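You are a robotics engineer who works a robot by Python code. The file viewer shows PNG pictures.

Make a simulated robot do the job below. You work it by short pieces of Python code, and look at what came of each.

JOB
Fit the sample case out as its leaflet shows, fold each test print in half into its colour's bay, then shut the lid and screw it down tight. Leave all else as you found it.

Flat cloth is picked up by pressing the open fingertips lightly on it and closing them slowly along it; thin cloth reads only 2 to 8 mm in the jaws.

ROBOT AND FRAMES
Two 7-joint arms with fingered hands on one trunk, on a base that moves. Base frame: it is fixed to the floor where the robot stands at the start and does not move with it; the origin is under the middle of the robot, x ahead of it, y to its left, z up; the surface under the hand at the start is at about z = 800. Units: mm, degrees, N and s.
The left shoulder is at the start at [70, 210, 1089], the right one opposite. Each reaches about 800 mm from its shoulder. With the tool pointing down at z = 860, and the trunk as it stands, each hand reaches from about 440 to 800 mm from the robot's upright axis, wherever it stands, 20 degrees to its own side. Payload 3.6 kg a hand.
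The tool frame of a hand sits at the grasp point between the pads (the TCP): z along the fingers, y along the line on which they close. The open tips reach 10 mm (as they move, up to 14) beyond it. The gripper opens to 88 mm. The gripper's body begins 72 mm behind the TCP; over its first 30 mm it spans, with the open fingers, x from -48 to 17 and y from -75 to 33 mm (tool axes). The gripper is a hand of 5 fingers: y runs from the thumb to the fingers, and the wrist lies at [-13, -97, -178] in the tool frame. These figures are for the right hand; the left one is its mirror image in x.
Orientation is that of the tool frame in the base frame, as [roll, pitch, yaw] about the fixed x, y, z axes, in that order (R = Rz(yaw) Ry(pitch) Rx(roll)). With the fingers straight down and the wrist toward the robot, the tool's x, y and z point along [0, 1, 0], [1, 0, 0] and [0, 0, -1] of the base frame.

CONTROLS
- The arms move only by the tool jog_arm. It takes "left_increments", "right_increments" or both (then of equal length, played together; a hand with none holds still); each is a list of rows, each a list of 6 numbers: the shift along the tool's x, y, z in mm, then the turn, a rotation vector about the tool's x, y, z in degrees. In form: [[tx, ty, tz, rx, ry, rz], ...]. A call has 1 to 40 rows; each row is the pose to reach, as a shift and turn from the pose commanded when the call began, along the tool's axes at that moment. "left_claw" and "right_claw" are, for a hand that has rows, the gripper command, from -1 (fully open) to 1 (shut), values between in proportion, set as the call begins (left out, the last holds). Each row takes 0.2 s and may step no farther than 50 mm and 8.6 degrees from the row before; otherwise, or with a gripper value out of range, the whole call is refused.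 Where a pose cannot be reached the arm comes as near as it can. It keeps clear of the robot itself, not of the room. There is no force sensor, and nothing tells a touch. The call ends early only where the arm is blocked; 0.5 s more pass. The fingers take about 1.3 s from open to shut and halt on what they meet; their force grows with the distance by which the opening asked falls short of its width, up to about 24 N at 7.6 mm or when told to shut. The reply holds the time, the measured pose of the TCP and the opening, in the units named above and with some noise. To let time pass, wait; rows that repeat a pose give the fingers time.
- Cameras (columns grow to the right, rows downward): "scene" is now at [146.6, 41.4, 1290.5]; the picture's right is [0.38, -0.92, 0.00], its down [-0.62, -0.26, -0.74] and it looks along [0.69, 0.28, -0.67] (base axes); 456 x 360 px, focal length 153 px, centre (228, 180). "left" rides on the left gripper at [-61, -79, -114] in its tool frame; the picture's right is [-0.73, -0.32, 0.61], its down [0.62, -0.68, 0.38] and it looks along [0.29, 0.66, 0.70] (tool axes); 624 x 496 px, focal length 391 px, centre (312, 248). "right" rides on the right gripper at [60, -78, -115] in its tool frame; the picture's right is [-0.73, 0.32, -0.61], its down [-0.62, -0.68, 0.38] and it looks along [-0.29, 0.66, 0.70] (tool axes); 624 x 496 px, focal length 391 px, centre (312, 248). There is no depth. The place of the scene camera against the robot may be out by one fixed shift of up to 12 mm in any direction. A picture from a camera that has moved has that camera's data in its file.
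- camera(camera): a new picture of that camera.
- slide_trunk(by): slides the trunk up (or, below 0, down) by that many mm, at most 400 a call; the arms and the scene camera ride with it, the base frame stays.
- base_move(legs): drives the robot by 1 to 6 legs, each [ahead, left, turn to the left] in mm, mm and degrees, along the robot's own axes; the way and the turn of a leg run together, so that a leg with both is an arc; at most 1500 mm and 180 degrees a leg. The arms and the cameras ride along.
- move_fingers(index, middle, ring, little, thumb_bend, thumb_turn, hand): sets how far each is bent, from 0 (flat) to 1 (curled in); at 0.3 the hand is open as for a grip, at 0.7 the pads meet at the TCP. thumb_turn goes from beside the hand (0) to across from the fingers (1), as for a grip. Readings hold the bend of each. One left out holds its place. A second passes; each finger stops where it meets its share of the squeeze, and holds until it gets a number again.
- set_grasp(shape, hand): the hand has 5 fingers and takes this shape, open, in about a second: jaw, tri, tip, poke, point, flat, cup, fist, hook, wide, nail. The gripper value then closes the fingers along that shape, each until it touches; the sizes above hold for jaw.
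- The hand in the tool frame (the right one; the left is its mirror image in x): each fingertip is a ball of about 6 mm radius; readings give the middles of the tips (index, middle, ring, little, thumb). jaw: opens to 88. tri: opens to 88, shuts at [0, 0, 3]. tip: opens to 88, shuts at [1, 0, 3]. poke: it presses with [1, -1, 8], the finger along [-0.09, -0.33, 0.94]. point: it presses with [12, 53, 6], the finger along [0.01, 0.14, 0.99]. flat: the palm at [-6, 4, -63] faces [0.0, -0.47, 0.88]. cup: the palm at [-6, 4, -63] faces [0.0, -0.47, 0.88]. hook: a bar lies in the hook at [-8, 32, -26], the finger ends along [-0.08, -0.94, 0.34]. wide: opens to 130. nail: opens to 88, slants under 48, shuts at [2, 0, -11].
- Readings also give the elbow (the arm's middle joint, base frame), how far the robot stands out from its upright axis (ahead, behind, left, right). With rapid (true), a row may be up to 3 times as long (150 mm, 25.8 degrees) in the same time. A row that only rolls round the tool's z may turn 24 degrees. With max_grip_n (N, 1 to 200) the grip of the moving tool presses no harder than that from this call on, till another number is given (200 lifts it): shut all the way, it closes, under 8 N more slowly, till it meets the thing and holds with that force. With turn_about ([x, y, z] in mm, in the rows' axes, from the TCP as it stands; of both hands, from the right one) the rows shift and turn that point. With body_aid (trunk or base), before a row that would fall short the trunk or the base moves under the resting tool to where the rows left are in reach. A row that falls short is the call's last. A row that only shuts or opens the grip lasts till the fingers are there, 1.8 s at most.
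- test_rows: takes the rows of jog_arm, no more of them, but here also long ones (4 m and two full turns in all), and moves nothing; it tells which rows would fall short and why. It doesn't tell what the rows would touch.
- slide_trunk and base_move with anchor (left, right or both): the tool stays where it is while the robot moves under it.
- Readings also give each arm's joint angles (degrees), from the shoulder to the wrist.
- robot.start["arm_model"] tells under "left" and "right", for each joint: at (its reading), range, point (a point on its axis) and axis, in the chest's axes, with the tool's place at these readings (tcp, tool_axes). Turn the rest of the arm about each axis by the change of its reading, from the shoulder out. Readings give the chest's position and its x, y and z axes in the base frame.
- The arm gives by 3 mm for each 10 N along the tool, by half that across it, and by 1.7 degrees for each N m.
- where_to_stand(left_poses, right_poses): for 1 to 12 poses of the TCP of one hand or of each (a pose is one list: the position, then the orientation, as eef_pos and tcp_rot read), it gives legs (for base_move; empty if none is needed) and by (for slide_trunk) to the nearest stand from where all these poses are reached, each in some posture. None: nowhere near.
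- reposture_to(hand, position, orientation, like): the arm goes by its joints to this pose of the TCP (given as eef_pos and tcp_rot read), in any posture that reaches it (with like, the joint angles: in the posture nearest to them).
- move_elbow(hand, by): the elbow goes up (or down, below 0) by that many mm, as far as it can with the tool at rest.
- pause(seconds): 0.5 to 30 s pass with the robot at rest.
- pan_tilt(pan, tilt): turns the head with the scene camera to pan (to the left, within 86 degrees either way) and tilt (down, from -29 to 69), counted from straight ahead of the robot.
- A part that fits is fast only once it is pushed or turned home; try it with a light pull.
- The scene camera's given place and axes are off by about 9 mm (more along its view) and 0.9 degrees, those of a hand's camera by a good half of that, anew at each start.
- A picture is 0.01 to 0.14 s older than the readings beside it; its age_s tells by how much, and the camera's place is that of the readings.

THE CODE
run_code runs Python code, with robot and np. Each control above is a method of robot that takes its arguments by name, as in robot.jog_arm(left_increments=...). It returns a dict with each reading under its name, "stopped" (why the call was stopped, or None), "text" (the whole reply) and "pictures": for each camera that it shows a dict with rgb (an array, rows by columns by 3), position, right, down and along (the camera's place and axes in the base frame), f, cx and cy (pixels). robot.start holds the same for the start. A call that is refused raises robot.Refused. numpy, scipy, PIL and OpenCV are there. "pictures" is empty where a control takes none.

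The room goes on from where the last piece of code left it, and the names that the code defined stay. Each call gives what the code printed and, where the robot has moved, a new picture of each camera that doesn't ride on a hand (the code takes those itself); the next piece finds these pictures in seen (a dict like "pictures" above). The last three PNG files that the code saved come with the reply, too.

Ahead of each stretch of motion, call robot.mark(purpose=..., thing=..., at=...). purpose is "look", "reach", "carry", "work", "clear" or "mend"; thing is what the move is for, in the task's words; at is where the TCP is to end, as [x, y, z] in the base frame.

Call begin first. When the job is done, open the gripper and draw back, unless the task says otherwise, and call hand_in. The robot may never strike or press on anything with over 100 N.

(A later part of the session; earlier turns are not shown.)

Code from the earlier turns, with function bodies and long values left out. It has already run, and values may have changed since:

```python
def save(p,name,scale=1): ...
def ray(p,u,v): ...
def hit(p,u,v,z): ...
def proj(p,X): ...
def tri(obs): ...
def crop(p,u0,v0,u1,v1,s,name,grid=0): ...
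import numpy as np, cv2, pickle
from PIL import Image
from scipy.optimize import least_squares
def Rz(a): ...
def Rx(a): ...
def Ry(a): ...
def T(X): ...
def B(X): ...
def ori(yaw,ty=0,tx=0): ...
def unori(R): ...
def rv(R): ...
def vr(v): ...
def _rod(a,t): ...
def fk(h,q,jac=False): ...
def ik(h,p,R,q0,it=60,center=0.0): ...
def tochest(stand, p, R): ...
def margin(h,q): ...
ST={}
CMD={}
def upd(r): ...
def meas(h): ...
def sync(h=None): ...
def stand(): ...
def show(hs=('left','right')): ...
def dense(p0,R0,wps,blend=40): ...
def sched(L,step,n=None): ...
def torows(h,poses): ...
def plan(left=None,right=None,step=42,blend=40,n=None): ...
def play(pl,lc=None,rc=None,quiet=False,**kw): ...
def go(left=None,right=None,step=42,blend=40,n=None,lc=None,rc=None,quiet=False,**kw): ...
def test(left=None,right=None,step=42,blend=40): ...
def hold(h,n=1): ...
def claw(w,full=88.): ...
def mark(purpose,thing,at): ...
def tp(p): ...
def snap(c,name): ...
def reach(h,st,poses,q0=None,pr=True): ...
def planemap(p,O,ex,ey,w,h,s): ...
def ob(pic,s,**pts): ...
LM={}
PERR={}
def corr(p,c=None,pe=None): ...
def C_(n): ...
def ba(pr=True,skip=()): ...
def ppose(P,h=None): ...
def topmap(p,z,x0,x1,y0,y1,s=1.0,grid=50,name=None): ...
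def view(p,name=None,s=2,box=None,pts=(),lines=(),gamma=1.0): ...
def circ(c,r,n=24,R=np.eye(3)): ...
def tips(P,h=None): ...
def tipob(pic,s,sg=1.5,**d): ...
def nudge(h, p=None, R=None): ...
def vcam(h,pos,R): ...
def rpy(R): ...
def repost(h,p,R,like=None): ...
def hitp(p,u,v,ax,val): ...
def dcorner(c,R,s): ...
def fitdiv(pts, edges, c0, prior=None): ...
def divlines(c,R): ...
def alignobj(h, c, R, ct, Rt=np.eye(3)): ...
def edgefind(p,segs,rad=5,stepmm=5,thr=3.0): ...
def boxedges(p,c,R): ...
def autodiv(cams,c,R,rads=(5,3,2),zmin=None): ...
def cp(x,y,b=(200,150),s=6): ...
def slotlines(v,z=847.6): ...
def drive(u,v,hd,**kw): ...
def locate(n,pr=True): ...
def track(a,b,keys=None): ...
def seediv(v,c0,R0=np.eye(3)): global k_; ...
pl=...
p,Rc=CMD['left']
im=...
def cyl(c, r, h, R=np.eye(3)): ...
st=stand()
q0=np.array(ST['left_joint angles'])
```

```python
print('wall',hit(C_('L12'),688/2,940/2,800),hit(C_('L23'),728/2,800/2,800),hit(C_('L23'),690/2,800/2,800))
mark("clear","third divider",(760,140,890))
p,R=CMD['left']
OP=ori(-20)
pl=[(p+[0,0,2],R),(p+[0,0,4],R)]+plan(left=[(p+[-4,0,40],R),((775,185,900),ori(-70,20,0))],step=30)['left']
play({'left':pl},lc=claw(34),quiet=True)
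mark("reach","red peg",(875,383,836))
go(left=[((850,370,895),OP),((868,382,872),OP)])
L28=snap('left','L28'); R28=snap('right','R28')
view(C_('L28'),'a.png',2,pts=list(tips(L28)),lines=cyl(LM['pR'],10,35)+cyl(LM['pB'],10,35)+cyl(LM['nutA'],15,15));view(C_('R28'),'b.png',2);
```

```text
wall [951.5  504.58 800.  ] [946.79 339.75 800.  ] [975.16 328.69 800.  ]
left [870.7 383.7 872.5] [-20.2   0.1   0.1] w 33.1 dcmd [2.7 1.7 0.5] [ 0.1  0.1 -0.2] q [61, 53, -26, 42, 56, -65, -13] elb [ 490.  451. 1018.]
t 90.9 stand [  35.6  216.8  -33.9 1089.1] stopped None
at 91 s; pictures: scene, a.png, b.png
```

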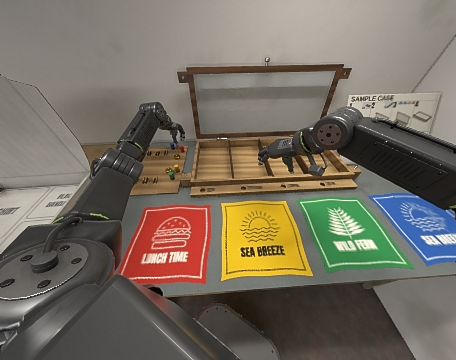

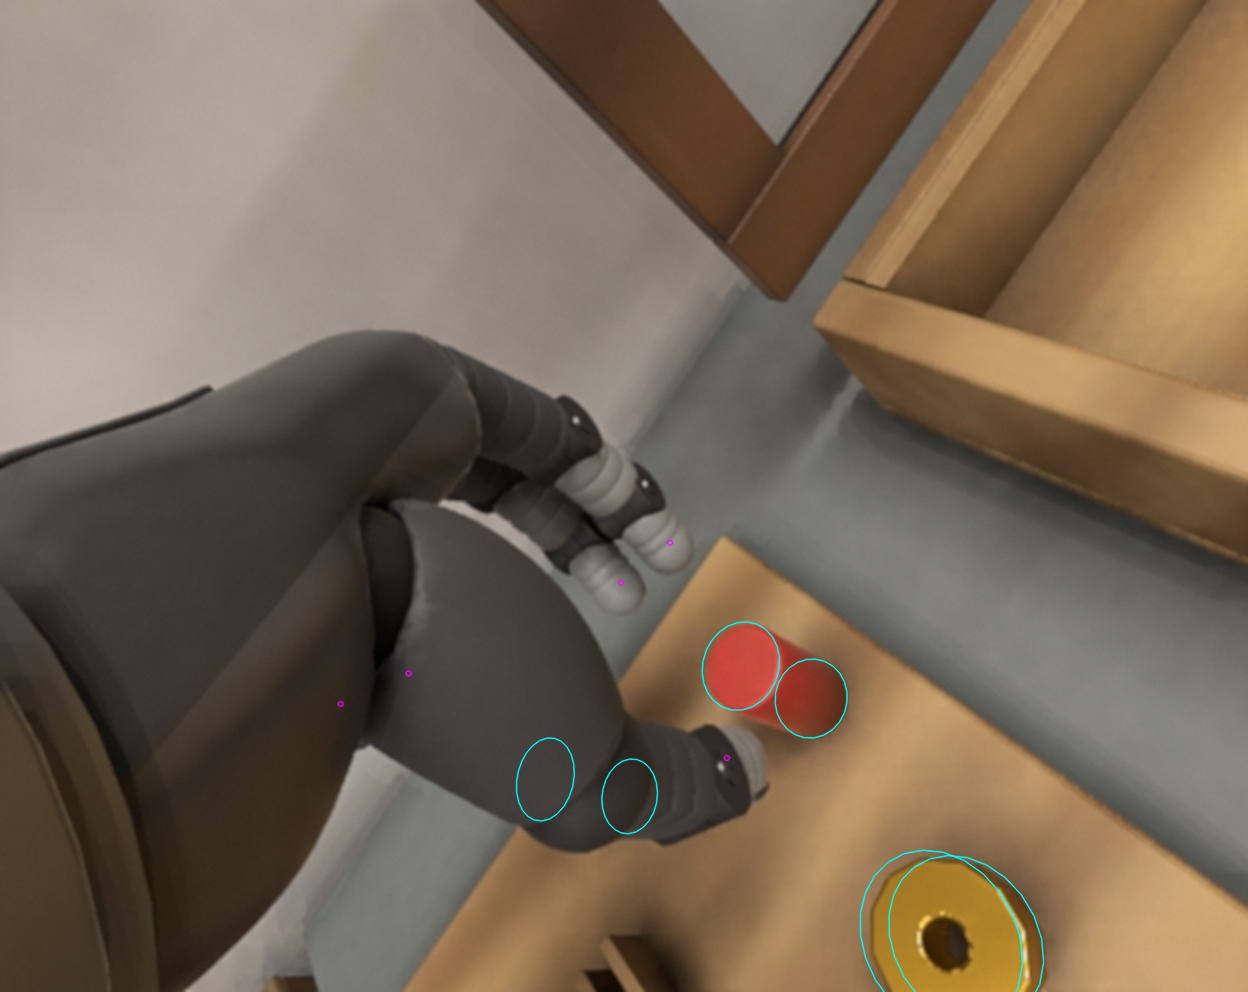

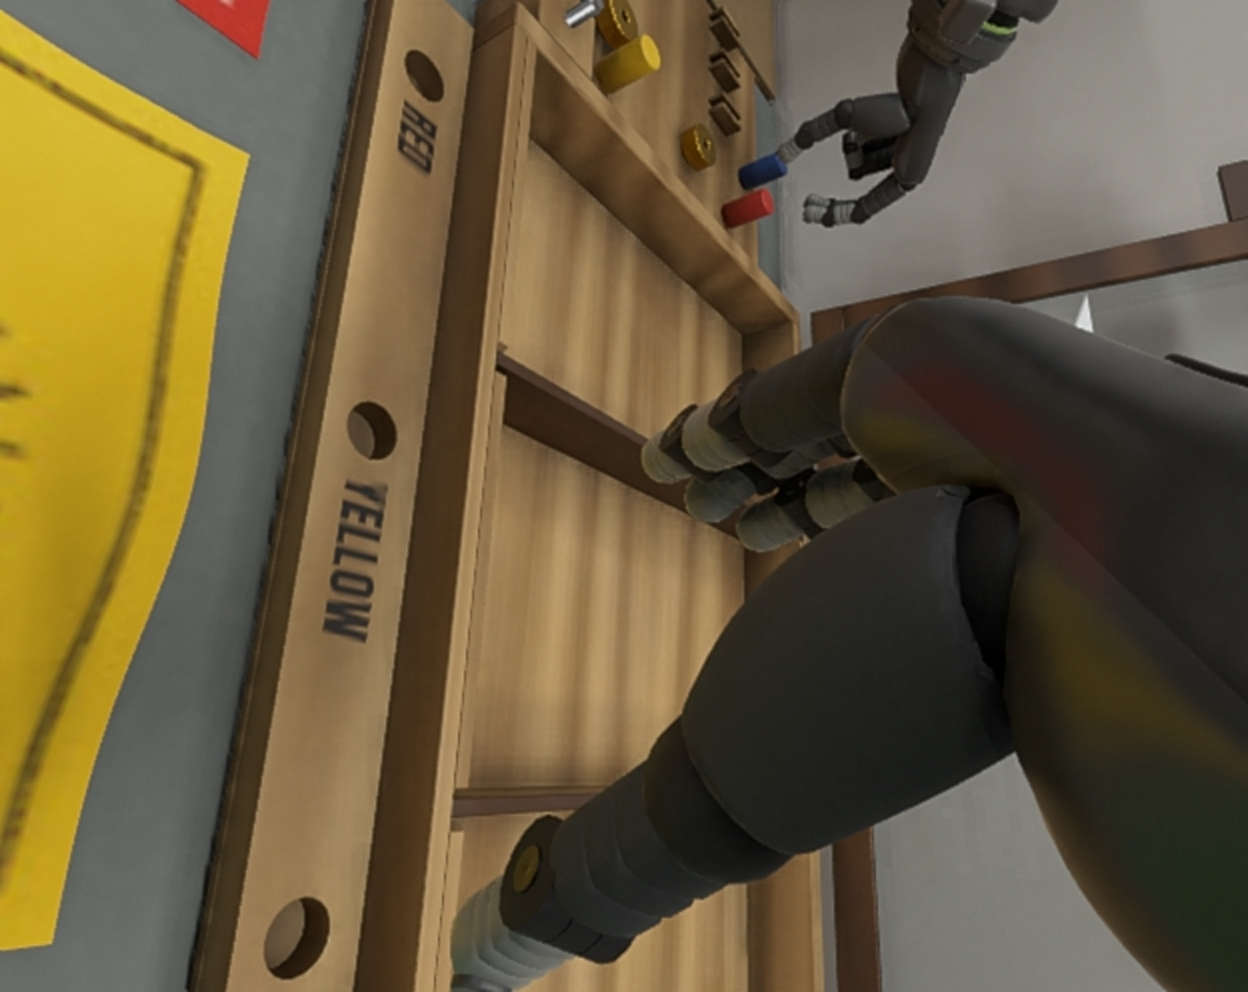

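```python
lib3=r'''
PR,PH=9.9,35.
def cylsegs(p,cb,R,r,h,hmax,top=False):
    o=R.T@(p['position']-cb); d=np.hypot(o[0],o[1]); a0=np.arctan2(o[1],o[0]); da=np.arccos(min(1,r/d)); S=[]
    for sg in(-1,1):
        a=a0+sg*da; S.append((np.array([r*np.cos(a),r*np.sin(a),2]),np.array([r*np.cos(a),r*np.sin(a),hmax])))
    t=np.linspace(a0-da*.85,a0+da*.85,9); rr=r-.3
    for a,b in zip(t[:-1],t[1:]): S.append((np.array([rr*np.cos(a),rr*np.sin(a),.4]),np.array([rr*np.cos(b),rr*np.sin(b),.4])))
    return S
def autocyl(cams,cb,R=np.eye(3),r=PR,hmax=19,rads=(8,5,3,2),zsig=2.,tsig=6.,pr=True):
    x=np.r_[cb,rv(R)[:2]]; x00=x.copy()
    for rad in rads:
        cb,R=x[:3],vr([x[3],x[4],0]); data=[]
        for p in cams:
            S=cylsegs(p,cb,R,r,PH,hmax); pp=dict(p); pp['cam']='none'
            k=p['f']/np.linalg.norm(p['position']-cb)/2.6
            for i,uv in edgefind(pp,[(cb+R@a,cb+R@b) for a,b in S],max(1.5,rad*min(1,k*1.3)),stepmm=1.5):
                data.append((p['position'],S[i][0],S[i][1],ray(p,*uv),p['f']))
        O,A,Bb,Dd,F=[np.array(z) for z in zip(*data)]
        def res(x):
            R=vr([x[3],x[4],0]); n=np.cross(x[:3]+A@R.T-O,x[:3]+Bb@R.T-O); n/=np.linalg.norm(n,axis=1)[:,None]
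            return np.r_[(n*Dd).sum(1)*F,(x-x00)/[6,6,zsig,tsig,tsig]]
        s=least_squares(res,x,loss='cauchy',f_scale=1.); x=s.x
    if pr: print('cyl bottom',x[:3],'tilt',x[3:],'n',len(F),'med %.2f'%np.median(abs(s.fun[:-5])))
    return x[:3],vr([x[3],x[4],0])
def circfit(p,c,r,rads=(5,3,2),arc=None):
    c=np.array(c,float); pp=dict(p); pp['cam']='none'
    for rad in rads:
        P=circ(c,r,32); E=edgefind(pp,list(zip(P[:-1],P[1:])),rad,stepmm=9)
        X=np.array([hit(p,*uv,c[2]) for k,uv in E])
        s=least_squares(lambda x:np.linalg.norm(X[:,:2]-x,axis=1)-r,c[:2],loss='cauchy',f_scale=.2); c[:2]=s.x
    return c,int((abs(s.fun)<.4).sum())
def around(p,X,w,s):
    u,v=proj(p,X); H,W=p['rgb'].shape[:2]; u0=int(np.clip(u-w/2,0,W-w)); v0=int(np.clip(v-w/2,0,H-w)); return dict(s=s,box=(u0,v0,u0+w,v0+w))
def cyll(cb,R,r=PR,h=PH): return [circ(cb,r,R=R),circ(cb+R[:,2]*h,r,R=R)]
def relocate(n,c_true,r):
    # shift a picture's camera so that the circle seen in it falls on c_true
    PERR[n]=np.zeros(6); c,k=circfit(C_(n),c_true,r); PERR[n]=np.r_[np.asarray(c_true)-c,0,0,0]; return np.round(c-c_true,1),k
'''
open('lib3.py','w').write(lib3); exec(lib3)
g=np.array([875.3,382.6,836.])
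w=nudge('left',g,OP)
go(left=[(w[0]+[0,0,18],w[1]),w],step=18,blend=8)
play({'left':hold('left',3)},lc=1)
print(ST['left_fingertips'])
gp=meas('left'); inh=gp[1].T@(LM['pR']-[0,0,PH]-gp[0]); print('in hand',inh)
mark("carry","red peg",(582.8,259.2,836))
OH=ori(-88)
H=LM['hR']
go(left=[(w[0]+[-3,0,45],OP),((800,340,905),ori(-40)),((620,270,902),ori(-82)),((581,257,880),OH),((581,257,858),OH)],step=38,blend=20)
L29=snap('left','L29'); R29=snap('right','R29'); track('R20','R29',['hY','hG','yTL','yTR']); locate('R29')
pm,Rm=meas('left'); cb=pm+Rm@inh
view(C_('L29'),'a.png',2,lines=cyll(cb,np.eye(3))+[(circ(H,10.7),(255,0,255))]); view(C_('R29'),'b.png',**around(C_('R29'),H+[0,0,15],120,7),lines=cyll(cb,np.eye(3))+[(circ(H,10.7),(255,0,255))]);
```

```text
left [874.9 382.9 838.2] [-20.2   0.1   0. ] w 33.1 dcmd [2.3 2.  2.7] [ 0.2  0.  -0.4] q [60, 50, -25, 36, 56, -60, -16] elb [ 493.  439. 1009.]
t 92.1 stand [  35.7  216.8  -33.9 1089.1] stopped None
left [874.8 383.  838.1] [-20.2   0.1   0. ] w 10.9 dcmd [2.2 2.1 2.6] [ 0.2  0.  -0.4] q [60, 50, -25, 36, 56, -60, -16] elb [ 493.  439. 1009.]
t 93.9 stand [  35.6  216.8  -33.9 1089.1] stopped None
[[-7.4, 11.4, 3.0], [8.7, 10.5, 3.4], [21.2, -5.7, -51.4], [30.5, -5.6, -56.5], [-0.9, -12.8, 2.6]]
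in hand [-0.06  0.71 31.67]
left [584.4 259.5 858.4] [-88.3   0.1   0.2] w 4.6 dcmd [3.4 2.5 0.4] [ 0.2 -0.1 -0.3] q [20, 84, -26, 111, 105, -56, -38] elb [ 408.  582. 1059.]
t 98.1 stand [  33.2  217.8  -33.9 1088.5] stopped None
R29 perr [-0.02  0.79 -0.95  0.03  0.03  0.01] res [0.2 0.1 0.3 0.1]
at 98 s; pictures: scene, a.png, b.png
```

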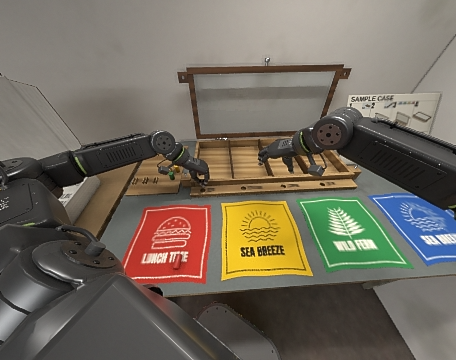

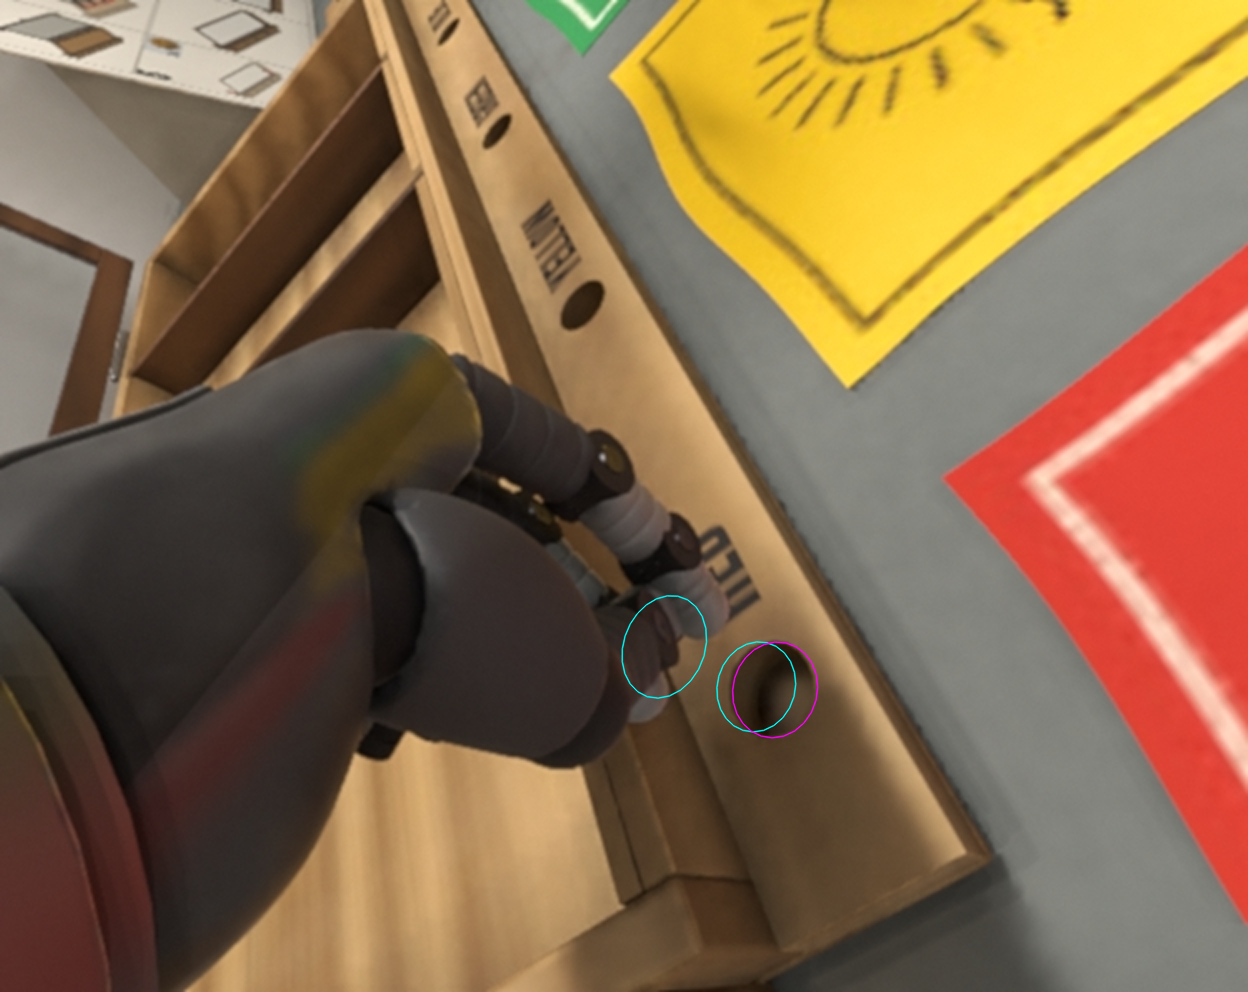

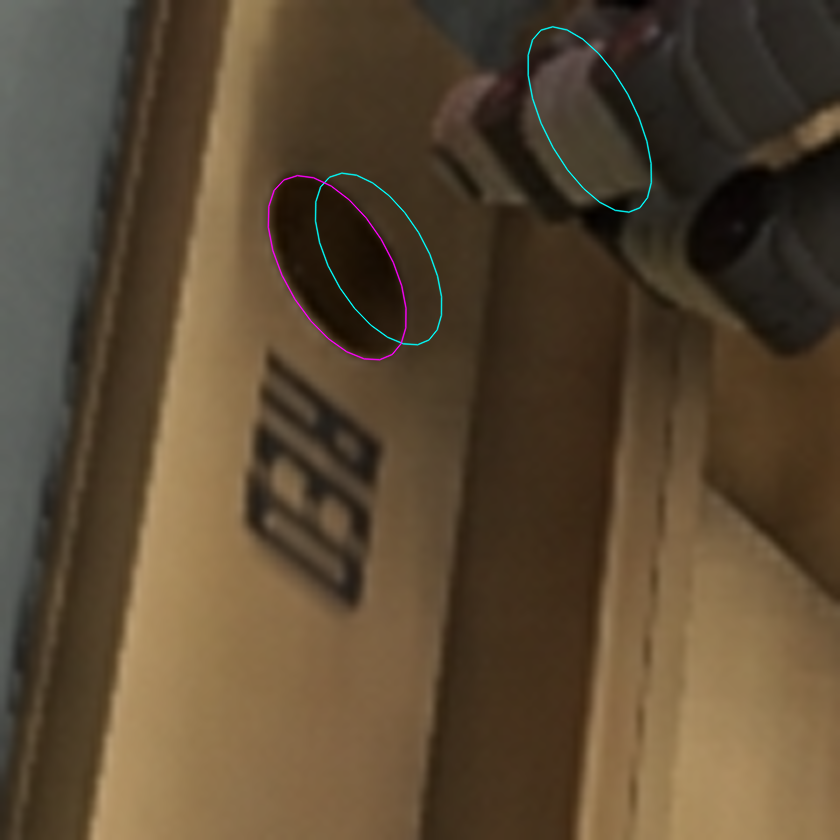

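```python
S10=snap('scene','S10')
view(C_('S10'),'a.png',7,box=(100,130,260,310))
topmap(C_('S10'),812,240,540,200,500,3,grid=20,name='b.png');
print(ST['left_fingertips'])
```

```text
[[-7.9, 5.9, 0.7], [7.9, -4.9, -4.2], [21.1, -3.3, -54.8], [30.4, -4.9, -58.6], [-1.5, 5.7, -4.6]]
at 99 s; pictures: a.png, b.png
```

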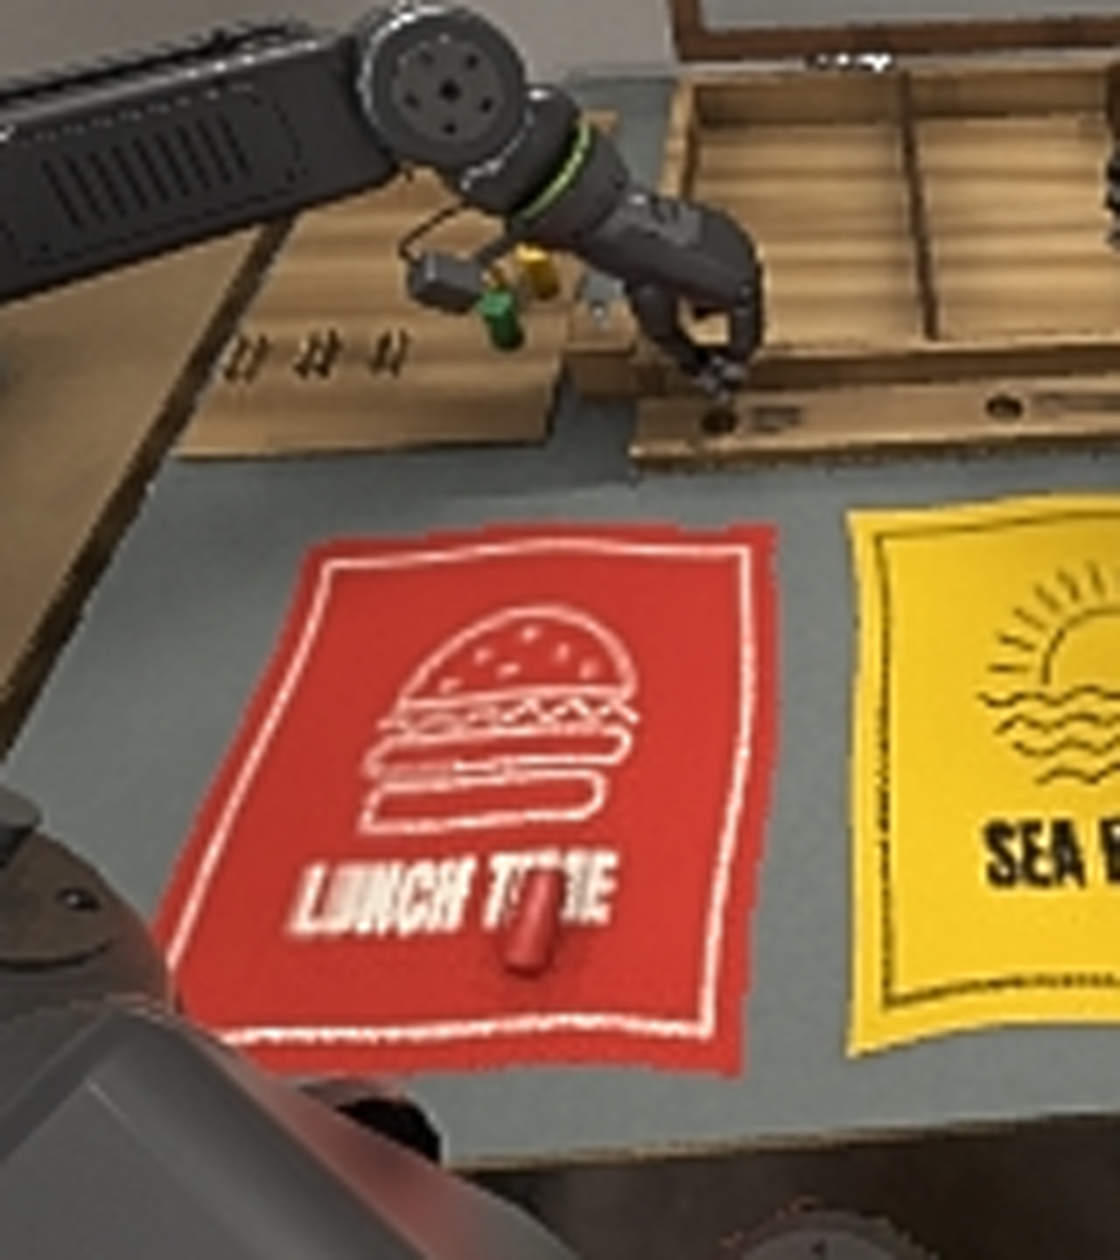

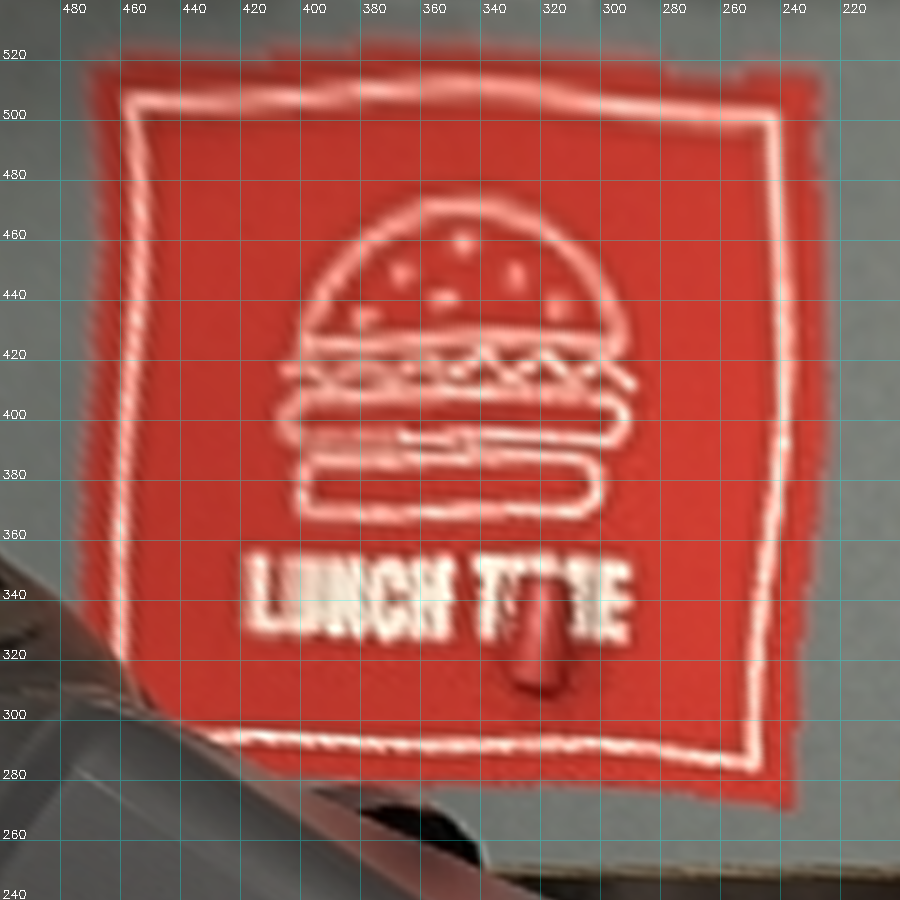

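```python
st=stand(); q0=np.array(ST['left_joint angles'])
for t in(-35,):
  for yw in(-90,-95):
    reach('left',st,[((480,300,890),ori(yw,-15)),((345,319,870),ori(yw,t)),((333,319,813),ori(yw,t)),((340,319,880),ori(yw,t)),((460,290,890),ori(-90,10)),((582,259,870),ori(-90,90+t)),((582,259,832),ori(-90,90+t))],q0=q0)
OM=ori(-93,-35)
test(left=[((560,270,890),OH),((350,319,880),OM),((333,319,813),OM)])
```

```text
[480 300 890] [-90. -15.   0.] q [39, 104, -52, 123, 131, -54, -46] e 0.0 0.0 m 21 elb [ 360.  614. 1140.]
   [345 319 870] [-90. -35.   0.] q [54, 111, -81, 137, 136, -54, -46] e 0.0 0.0 m 7 elb [ 317.  635. 1143.]
   [333 319 813] [-90. -35.   0.] q [51, 106, -91, 135, 131, -45, -51] e 0.0 0.0 m 9 elb [ 340.  628. 1123.]
   [340 319 880] [-90. -35.   0.] q [62, 112, -86, 139, 135, -57, -42] e 0.0 0.0 m 5 elb [ 305.  641. 1134.]
   [460 290 890] [-90.  10.   0.] q [59, 111, -71, 143, 99, -38, -32] e 3.1 0.9 m 1 elb [ 313.  637. 1141.]
   [582 259 870] [-90.  55.  -0.] q [56, 98, -85, 140, -3, -34, 22] e 0.0 0.0 m 4 elb [ 369.  614. 1099.]
   [582 259 832] [-90.  55.  -0.] q [45, 94, -81, 136, -16, -35, 32] e 0.0 0.0 m 8 elb [ 384.  604. 1088.]
   [480 300 890] [-95. -15.   0.] q [34, 102, -47, 121, 132, -57, -50] e 0.0 0.0 m 23 elb [ 369.  610. 1137.]
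   [345 319 870] [-95. -35.  -0.] q [47, 109, -75, 136, 137, -56, -48] e 0.0 0.0 m 8 elb [ 333.  628. 1145.]
   [333 319 813] [-95. -35.  -0.] q [45, 103, -84, 134, 131, -48, -52] e 0.0 0.0 m 10 elb [ 353.  622. 1121.]
   [340 319 880] [-95. -35.  -0.] q [56, 110, -80, 138, 136, -59, -45] e 0.0 0.0 m 6 elb [ 321.  635. 1136.]
   [460 290 890] [-90.  10.   0.] q [56, 112, -69, 143, 100, -37, -33] e 3.1 0.9 m 1 elb [ 314.  635. 1148.]
   [582 259 870] [-90.  55.  -0.] q [55, 98, -84, 140, -3, -34, 22] e 0.0 0.0 m 4 elb [ 370.  614. 1100.]
   [582 259 832] [-90.  55.  -0.] q [44, 94, -81, 136, -16, -35, 32] e 0.0 0.0 m 8 elb [ 384.  604. 1088.]
every row is in reach
left fingertips at the last pose, as now bent (base frame): [[93.0, 445.0, 817.0], [101.0, 459.0, 810.0], [132.0, 482.0, 842.0], [140.0, 488.0, 841.0], [97.0, 451.0, 817.0]]
at 99 s; pictures: scene
```

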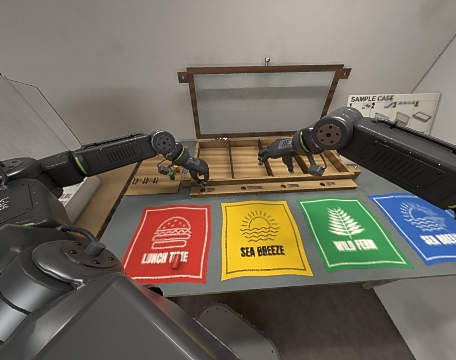

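```python
mark("mend","red peg",(333,319,813))
r=upd(robot.set_grasp(shape='tip',hand='left')); print(ST['left_fingertips'])
go(left=[((555,268,885),ori(-90,-5)),((400,310,880),OM),((348,318,858),OM)],lc=claw(34),max_grip_n=6)
print(ST['left_fingertips'])
L30=snap('left','L30'); S11=snap('scene','S11')
Rl=vr([0,90,0]); pc=np.array([328,319,813.])
view(C_('L30'),'a.png',2,pts=list(tips(L30))+list(LM.values()),lines=cyll(pc-[17.5,0,0],Rl)); view(C_('S11'),'b.png',7,box=(100,170,260,310));
```

```text
[[-1.4, 46.0, 3.1], [7.2, -5.6, -37.7], [20.7, -5.8, -47.5], [30.9, -7.1, -52.2], [0.6, -46.2, 3.2]]
left [350.2 319.8 861.4] [-93.1 -35.2   0.1] w 34.6 dcmd [2.2 1.8 3.4] [ 0.1  0.2 -0.2] q [21, 113, -56, 136, 147, -47, -59] elb [ 352.  611. 1186.]
t 101.8 stand [  35.2  218.6  -33.9 1089.3] stopped None
[[-0.1, 22.8, 2.8], [7.2, -3.0, -38.4], [20.7, -5.8, -47.5], [30.6, -7.2, -52.3], [0.7, -23.3, 3.0]]
at 102 s; pictures: scene, a.png, b.png
```

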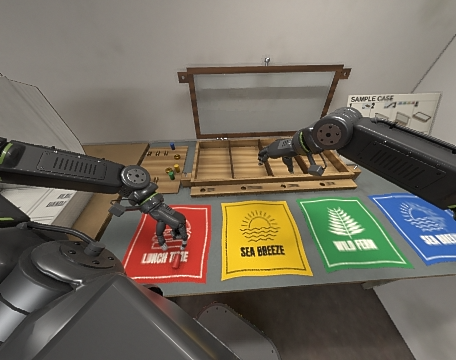

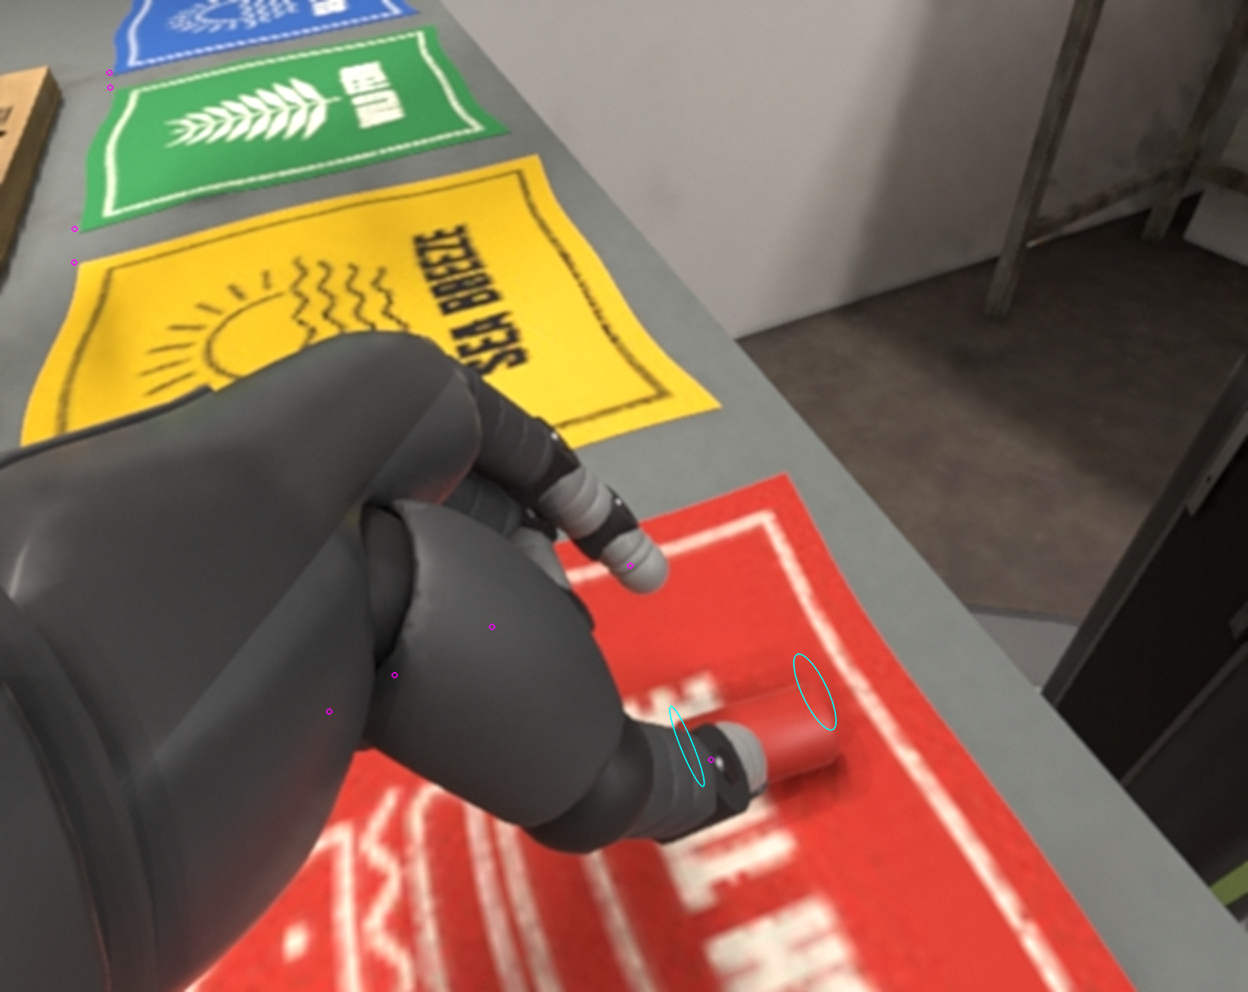

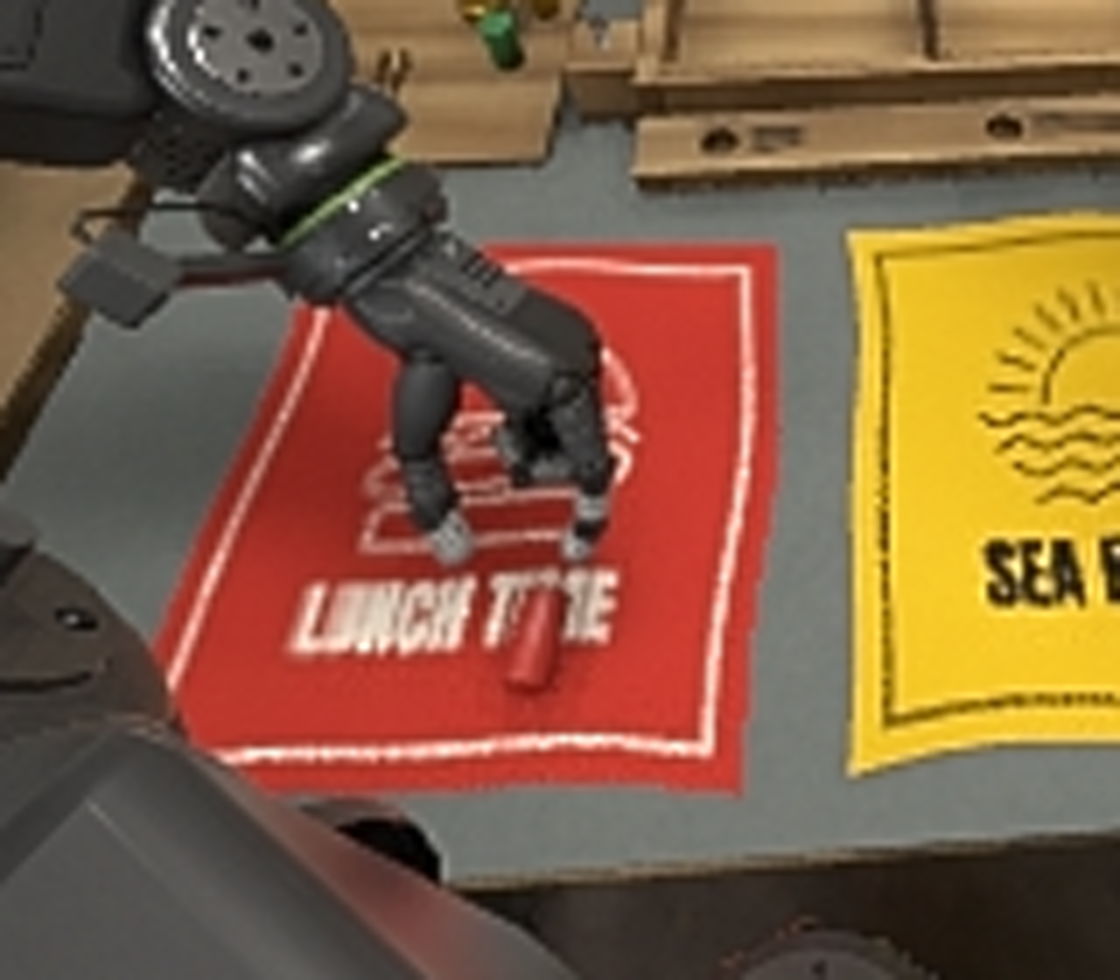

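```python
ob('L30',2,gTL=(80,232),yTR=(79,263),gTR=(116,90),bTL=(115,74)); locate('L30')
ob('S11',7,rTR=(700+779,1190+246),yTL=(700+847,1190+229),hR=(700+720,1190+140),hY=(700+1004,1190+127)); locate('S11')
view(C_('L30'),'a.png',8,box=(320,325,440,405),gamma=1.3)
print(tri([(C_('L30'),823/2,725/2),(C_('S11'),100+525/7,170+682/7)]))
for z in(811,813,815): print(hit(C_('L30'),823/2,725/2,z),hit(C_('L30'),692/2,763/2,z),hit(C_('S11'),100+525/7,170+682/7,z),hit(C_('S11'),100+537/7,170+595/7,z))
print('cloth corner',tri([(C_('L30'),786/2,473/2),(C_('S11'),100+742/7,170+795/7)]),tri([(C_('L30'),721/2,407/2),(C_('S11'),100+848/7,170+776/7)]))
```

```text
L30 perr [ 0.2  -0.1   0.32 -0.12 -0.04  0.19] res [0.8 0.5 0.3 0.4]
S11 perr [ 0.    0.08  0.05  0.02 -0.01  0.01] res [0.8 0.5 0.2 0.1]
(array([312.98, 323.83, 808.19]), [array([-2.9, -0.9]), array([-0.4,  0.5])])
[312.89 325.93 811.  ] [346.24 321.81 811.  ] [313.21 322.   811.  ] [345.77 323.02 811.  ]
[313.59 326.72 813.  ] [346.57 322.64 813.  ] [312.62 321.39 813.  ] [345.04 322.41 813.  ]
[314.28 327.51 815.  ] [346.89 323.48 815.  ] [312.03 320.79 815.  ] [344.31 321.8  815.  ]
cloth corner (array([272.39, 236.91, 799.68]), [array([-0.3, -0.1]), array([-0.1,  0.1])]) (array([276.4 , 196.65, 799.81]), [array([0.4, 0.1]), array([ 0.1, -0.1])])
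at 102 s; pictures: a.png
```

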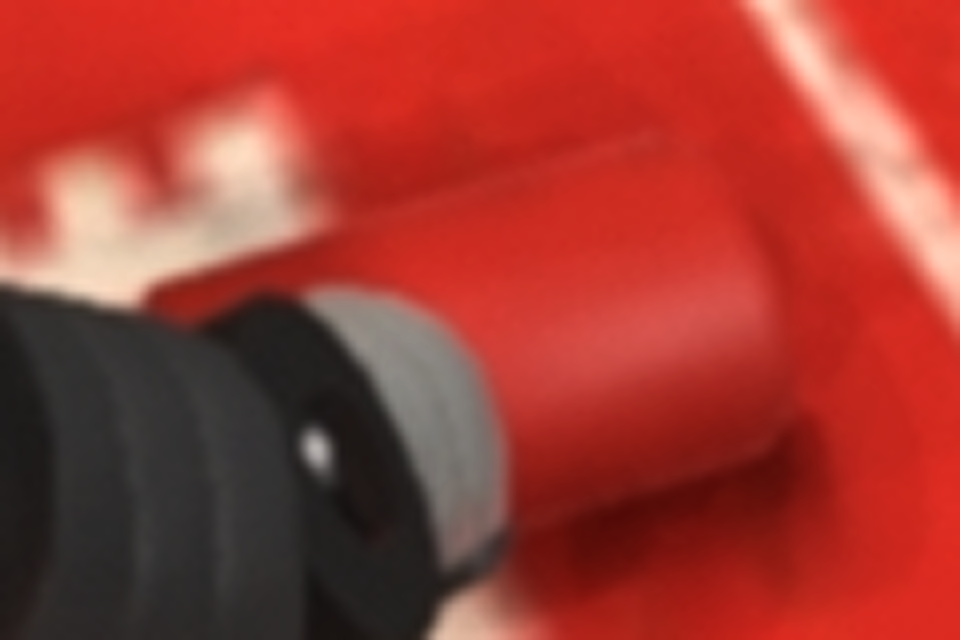

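```python
print(hit(C_('L30'),410.3,361,809.7),hit(C_('L30'),345.6,380.6,809.7))
OM=ori(-93,-33)
g=np.array([337.2,322.4,812.6])
w=nudge('left',g,OM)
go(left=[(w[0]+[3,0,18],w[1]),w],step=16,blend=8)
L31=snap('left','L31')
Rl=vr([0,0,-3])@vr([0,90,0]); cb=np.array([312,323.7,809.7])
view(C_('L31'),'a.png',5,box=(260,230,460,420),pts=list(tips(L31)),lines=cyll(cb,Rl)); print(tips(L31))
```

```text
[312.56 324.49 809.7 ] [346.01 320.78 809.7 ]
left [336.6 324.  813. ] [-93.3 -33.2  -0.1] w 34.6 dcmd [1.6 3.3 3.8] [ 0.   0.4 -0.4] q [17, 108, -62, 135, 141, -39, -63] elb [ 364.  610. 1159.]
t 103.3 stand [  35.3  218.4  -33.9 1089.3] stopped None
[[333.7  301.28 810.75]
 [363.78 325.46 841.18]
 [380.19 327.34 841.4 ]
 [391.17 328.12 840.  ]
 [336.87 347.28 810.07]]
at 103 s; pictures: scene, a.png
```

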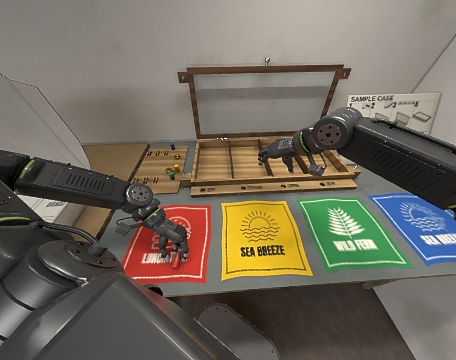

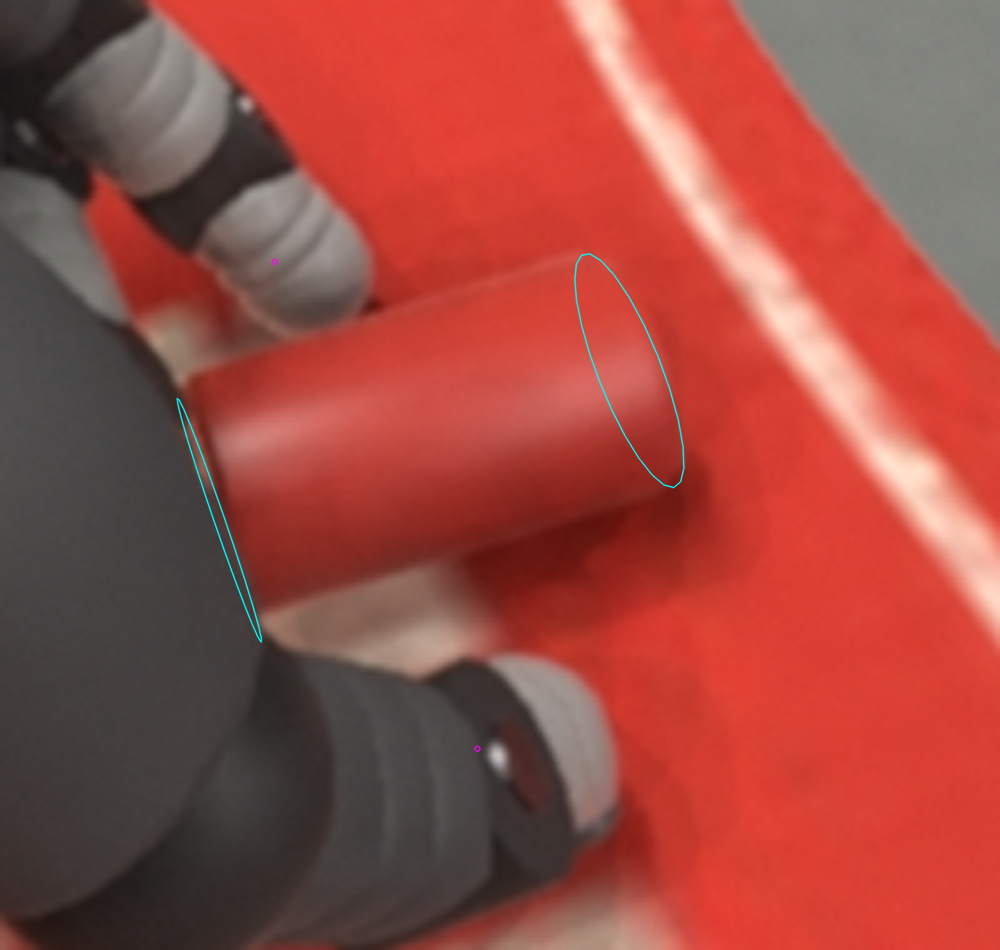

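```python
p,R=CMD['left']; R=vr([0,0,-2])@R
p=p+[-1,-2.6,-1.2]
play({'left':[(p,R)]*3},lc=1,max_grip_n=6)
print(ST['left_fingertips'])
go(left=[(p+[4,0,30],R)],step=10)
print(ST['left_fingertips'])
L32=snap('left','L32')
view(C_('L32'),'a.png',5,box=(260,230,460,420),pts=list(tips(L32)));
```

```text
left [335.  322.1 811.6] [-95.  -32.8  -0. ] w 13.5 dcmd [0.9 4.  3.6] [ 0.1 -0.  -0.2] q [17, 107, -61, 135, 139, -40, -62] elb [ 369.  608. 1157.]
t 104.4 stand [  35.2  218.6  -33.9 1089.3] stopped None
[[0.7, 15.0, 4.2], [7.2, -3.0, -38.4], [20.7, -5.8, -47.5], [30.6, -7.2, -52.3], [-1.3, -14.2, 2.5]]
left [339.3 322.8 840.6] [-95.1 -32.8  -0.1] w 16.3 dcmd [1.3 4.8 2.6] [ 0.  -0.  -0.2] q [18, 112, -58, 137, 144, -43, -62] elb [ 357.  605. 1181.]
t 105.9 stand [  35.2  218.5  -33.9 1089.3] stopped None
[[-1.0, 14.0, 3.2], [6.6, -3.6, -44.9], [21.3, -5.9, -50.7], [30.1, -6.2, -56.4], [0.5, -14.1, 2.0]]
at 106 s; pictures: scene, a.png
```

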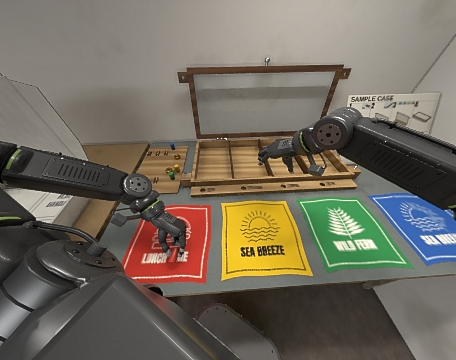

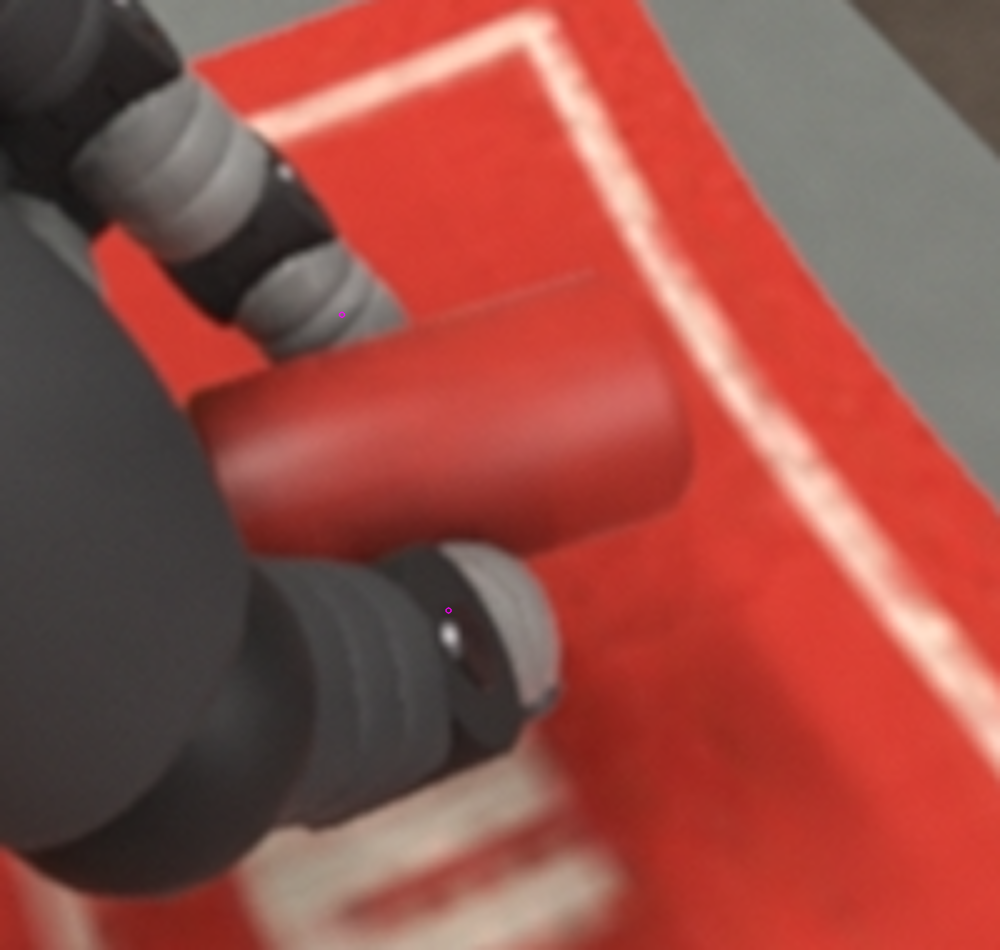

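```python
mark("carry","red peg",(580,259,832))
OV=ori(-90,57)
pm,Rm=meas('left')
wp=[((400,312,880),ori(-94,-28)),((530,285,895),ori(-92,5)),((585,262,890),ori(-90,40)),((579,255,868),OV),((579,255,852),OV)]
test(left=wp)
go(left=wp,step=32,blend=15)
print(ST['left_fingertips'])
L33=snap('left','L33'); R33=snap('right','R33'); track('R20','R33',['hY','hG','yTL','yTR']); locate('R33')
cb=tips(L33)[[0,4]].mean(0)-[0,0,21]
view(C_('L33'),'a.png',2,lines=cyll(cb,np.eye(3))+[(circ(H,10.7),(255,0,255))]); view(C_('R33'),'b.png',**around(C_('R33'),H+[0,0,15],120,7),lines=cyll(cb,np.eye(3))+[(circ(H,10.7),(255,0,255))]);
```

```text
every row is in reach
left fingertips at the last pose, as now bent (base frame): [[347.0, 528.0, 852.0], [307.0, 522.0, 885.0], [308.0, 525.0, 900.0], [308.0, 526.0, 910.0], [331.0, 551.0, 853.0]]
left [580.1 257.  855.2] [-90.4  56.9   0.6] w 14.8 dcmd [1.1 2.  3.2] [0.3 0.1 0.1] q [34, 96, -68, 140, -14, -38, 30] elb [ 385.  609. 1100.]
t 110.4 stand [  34.1  219.5  -33.9 1088.2] stopped None
[[-1.2, 14.3, 4.2], [6.6, -3.6, -44.9], [21.3, -5.9, -50.7], [31.5, -6.6, -56.7], [0.7, -14.5, 3.3]]
R33 perr [ 0.05  0.84 -1.06  0.02  0.03  0.01] res [0.2 0.  0.3 0.2]
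at 110 s; pictures: scene, a.png, b.png
```

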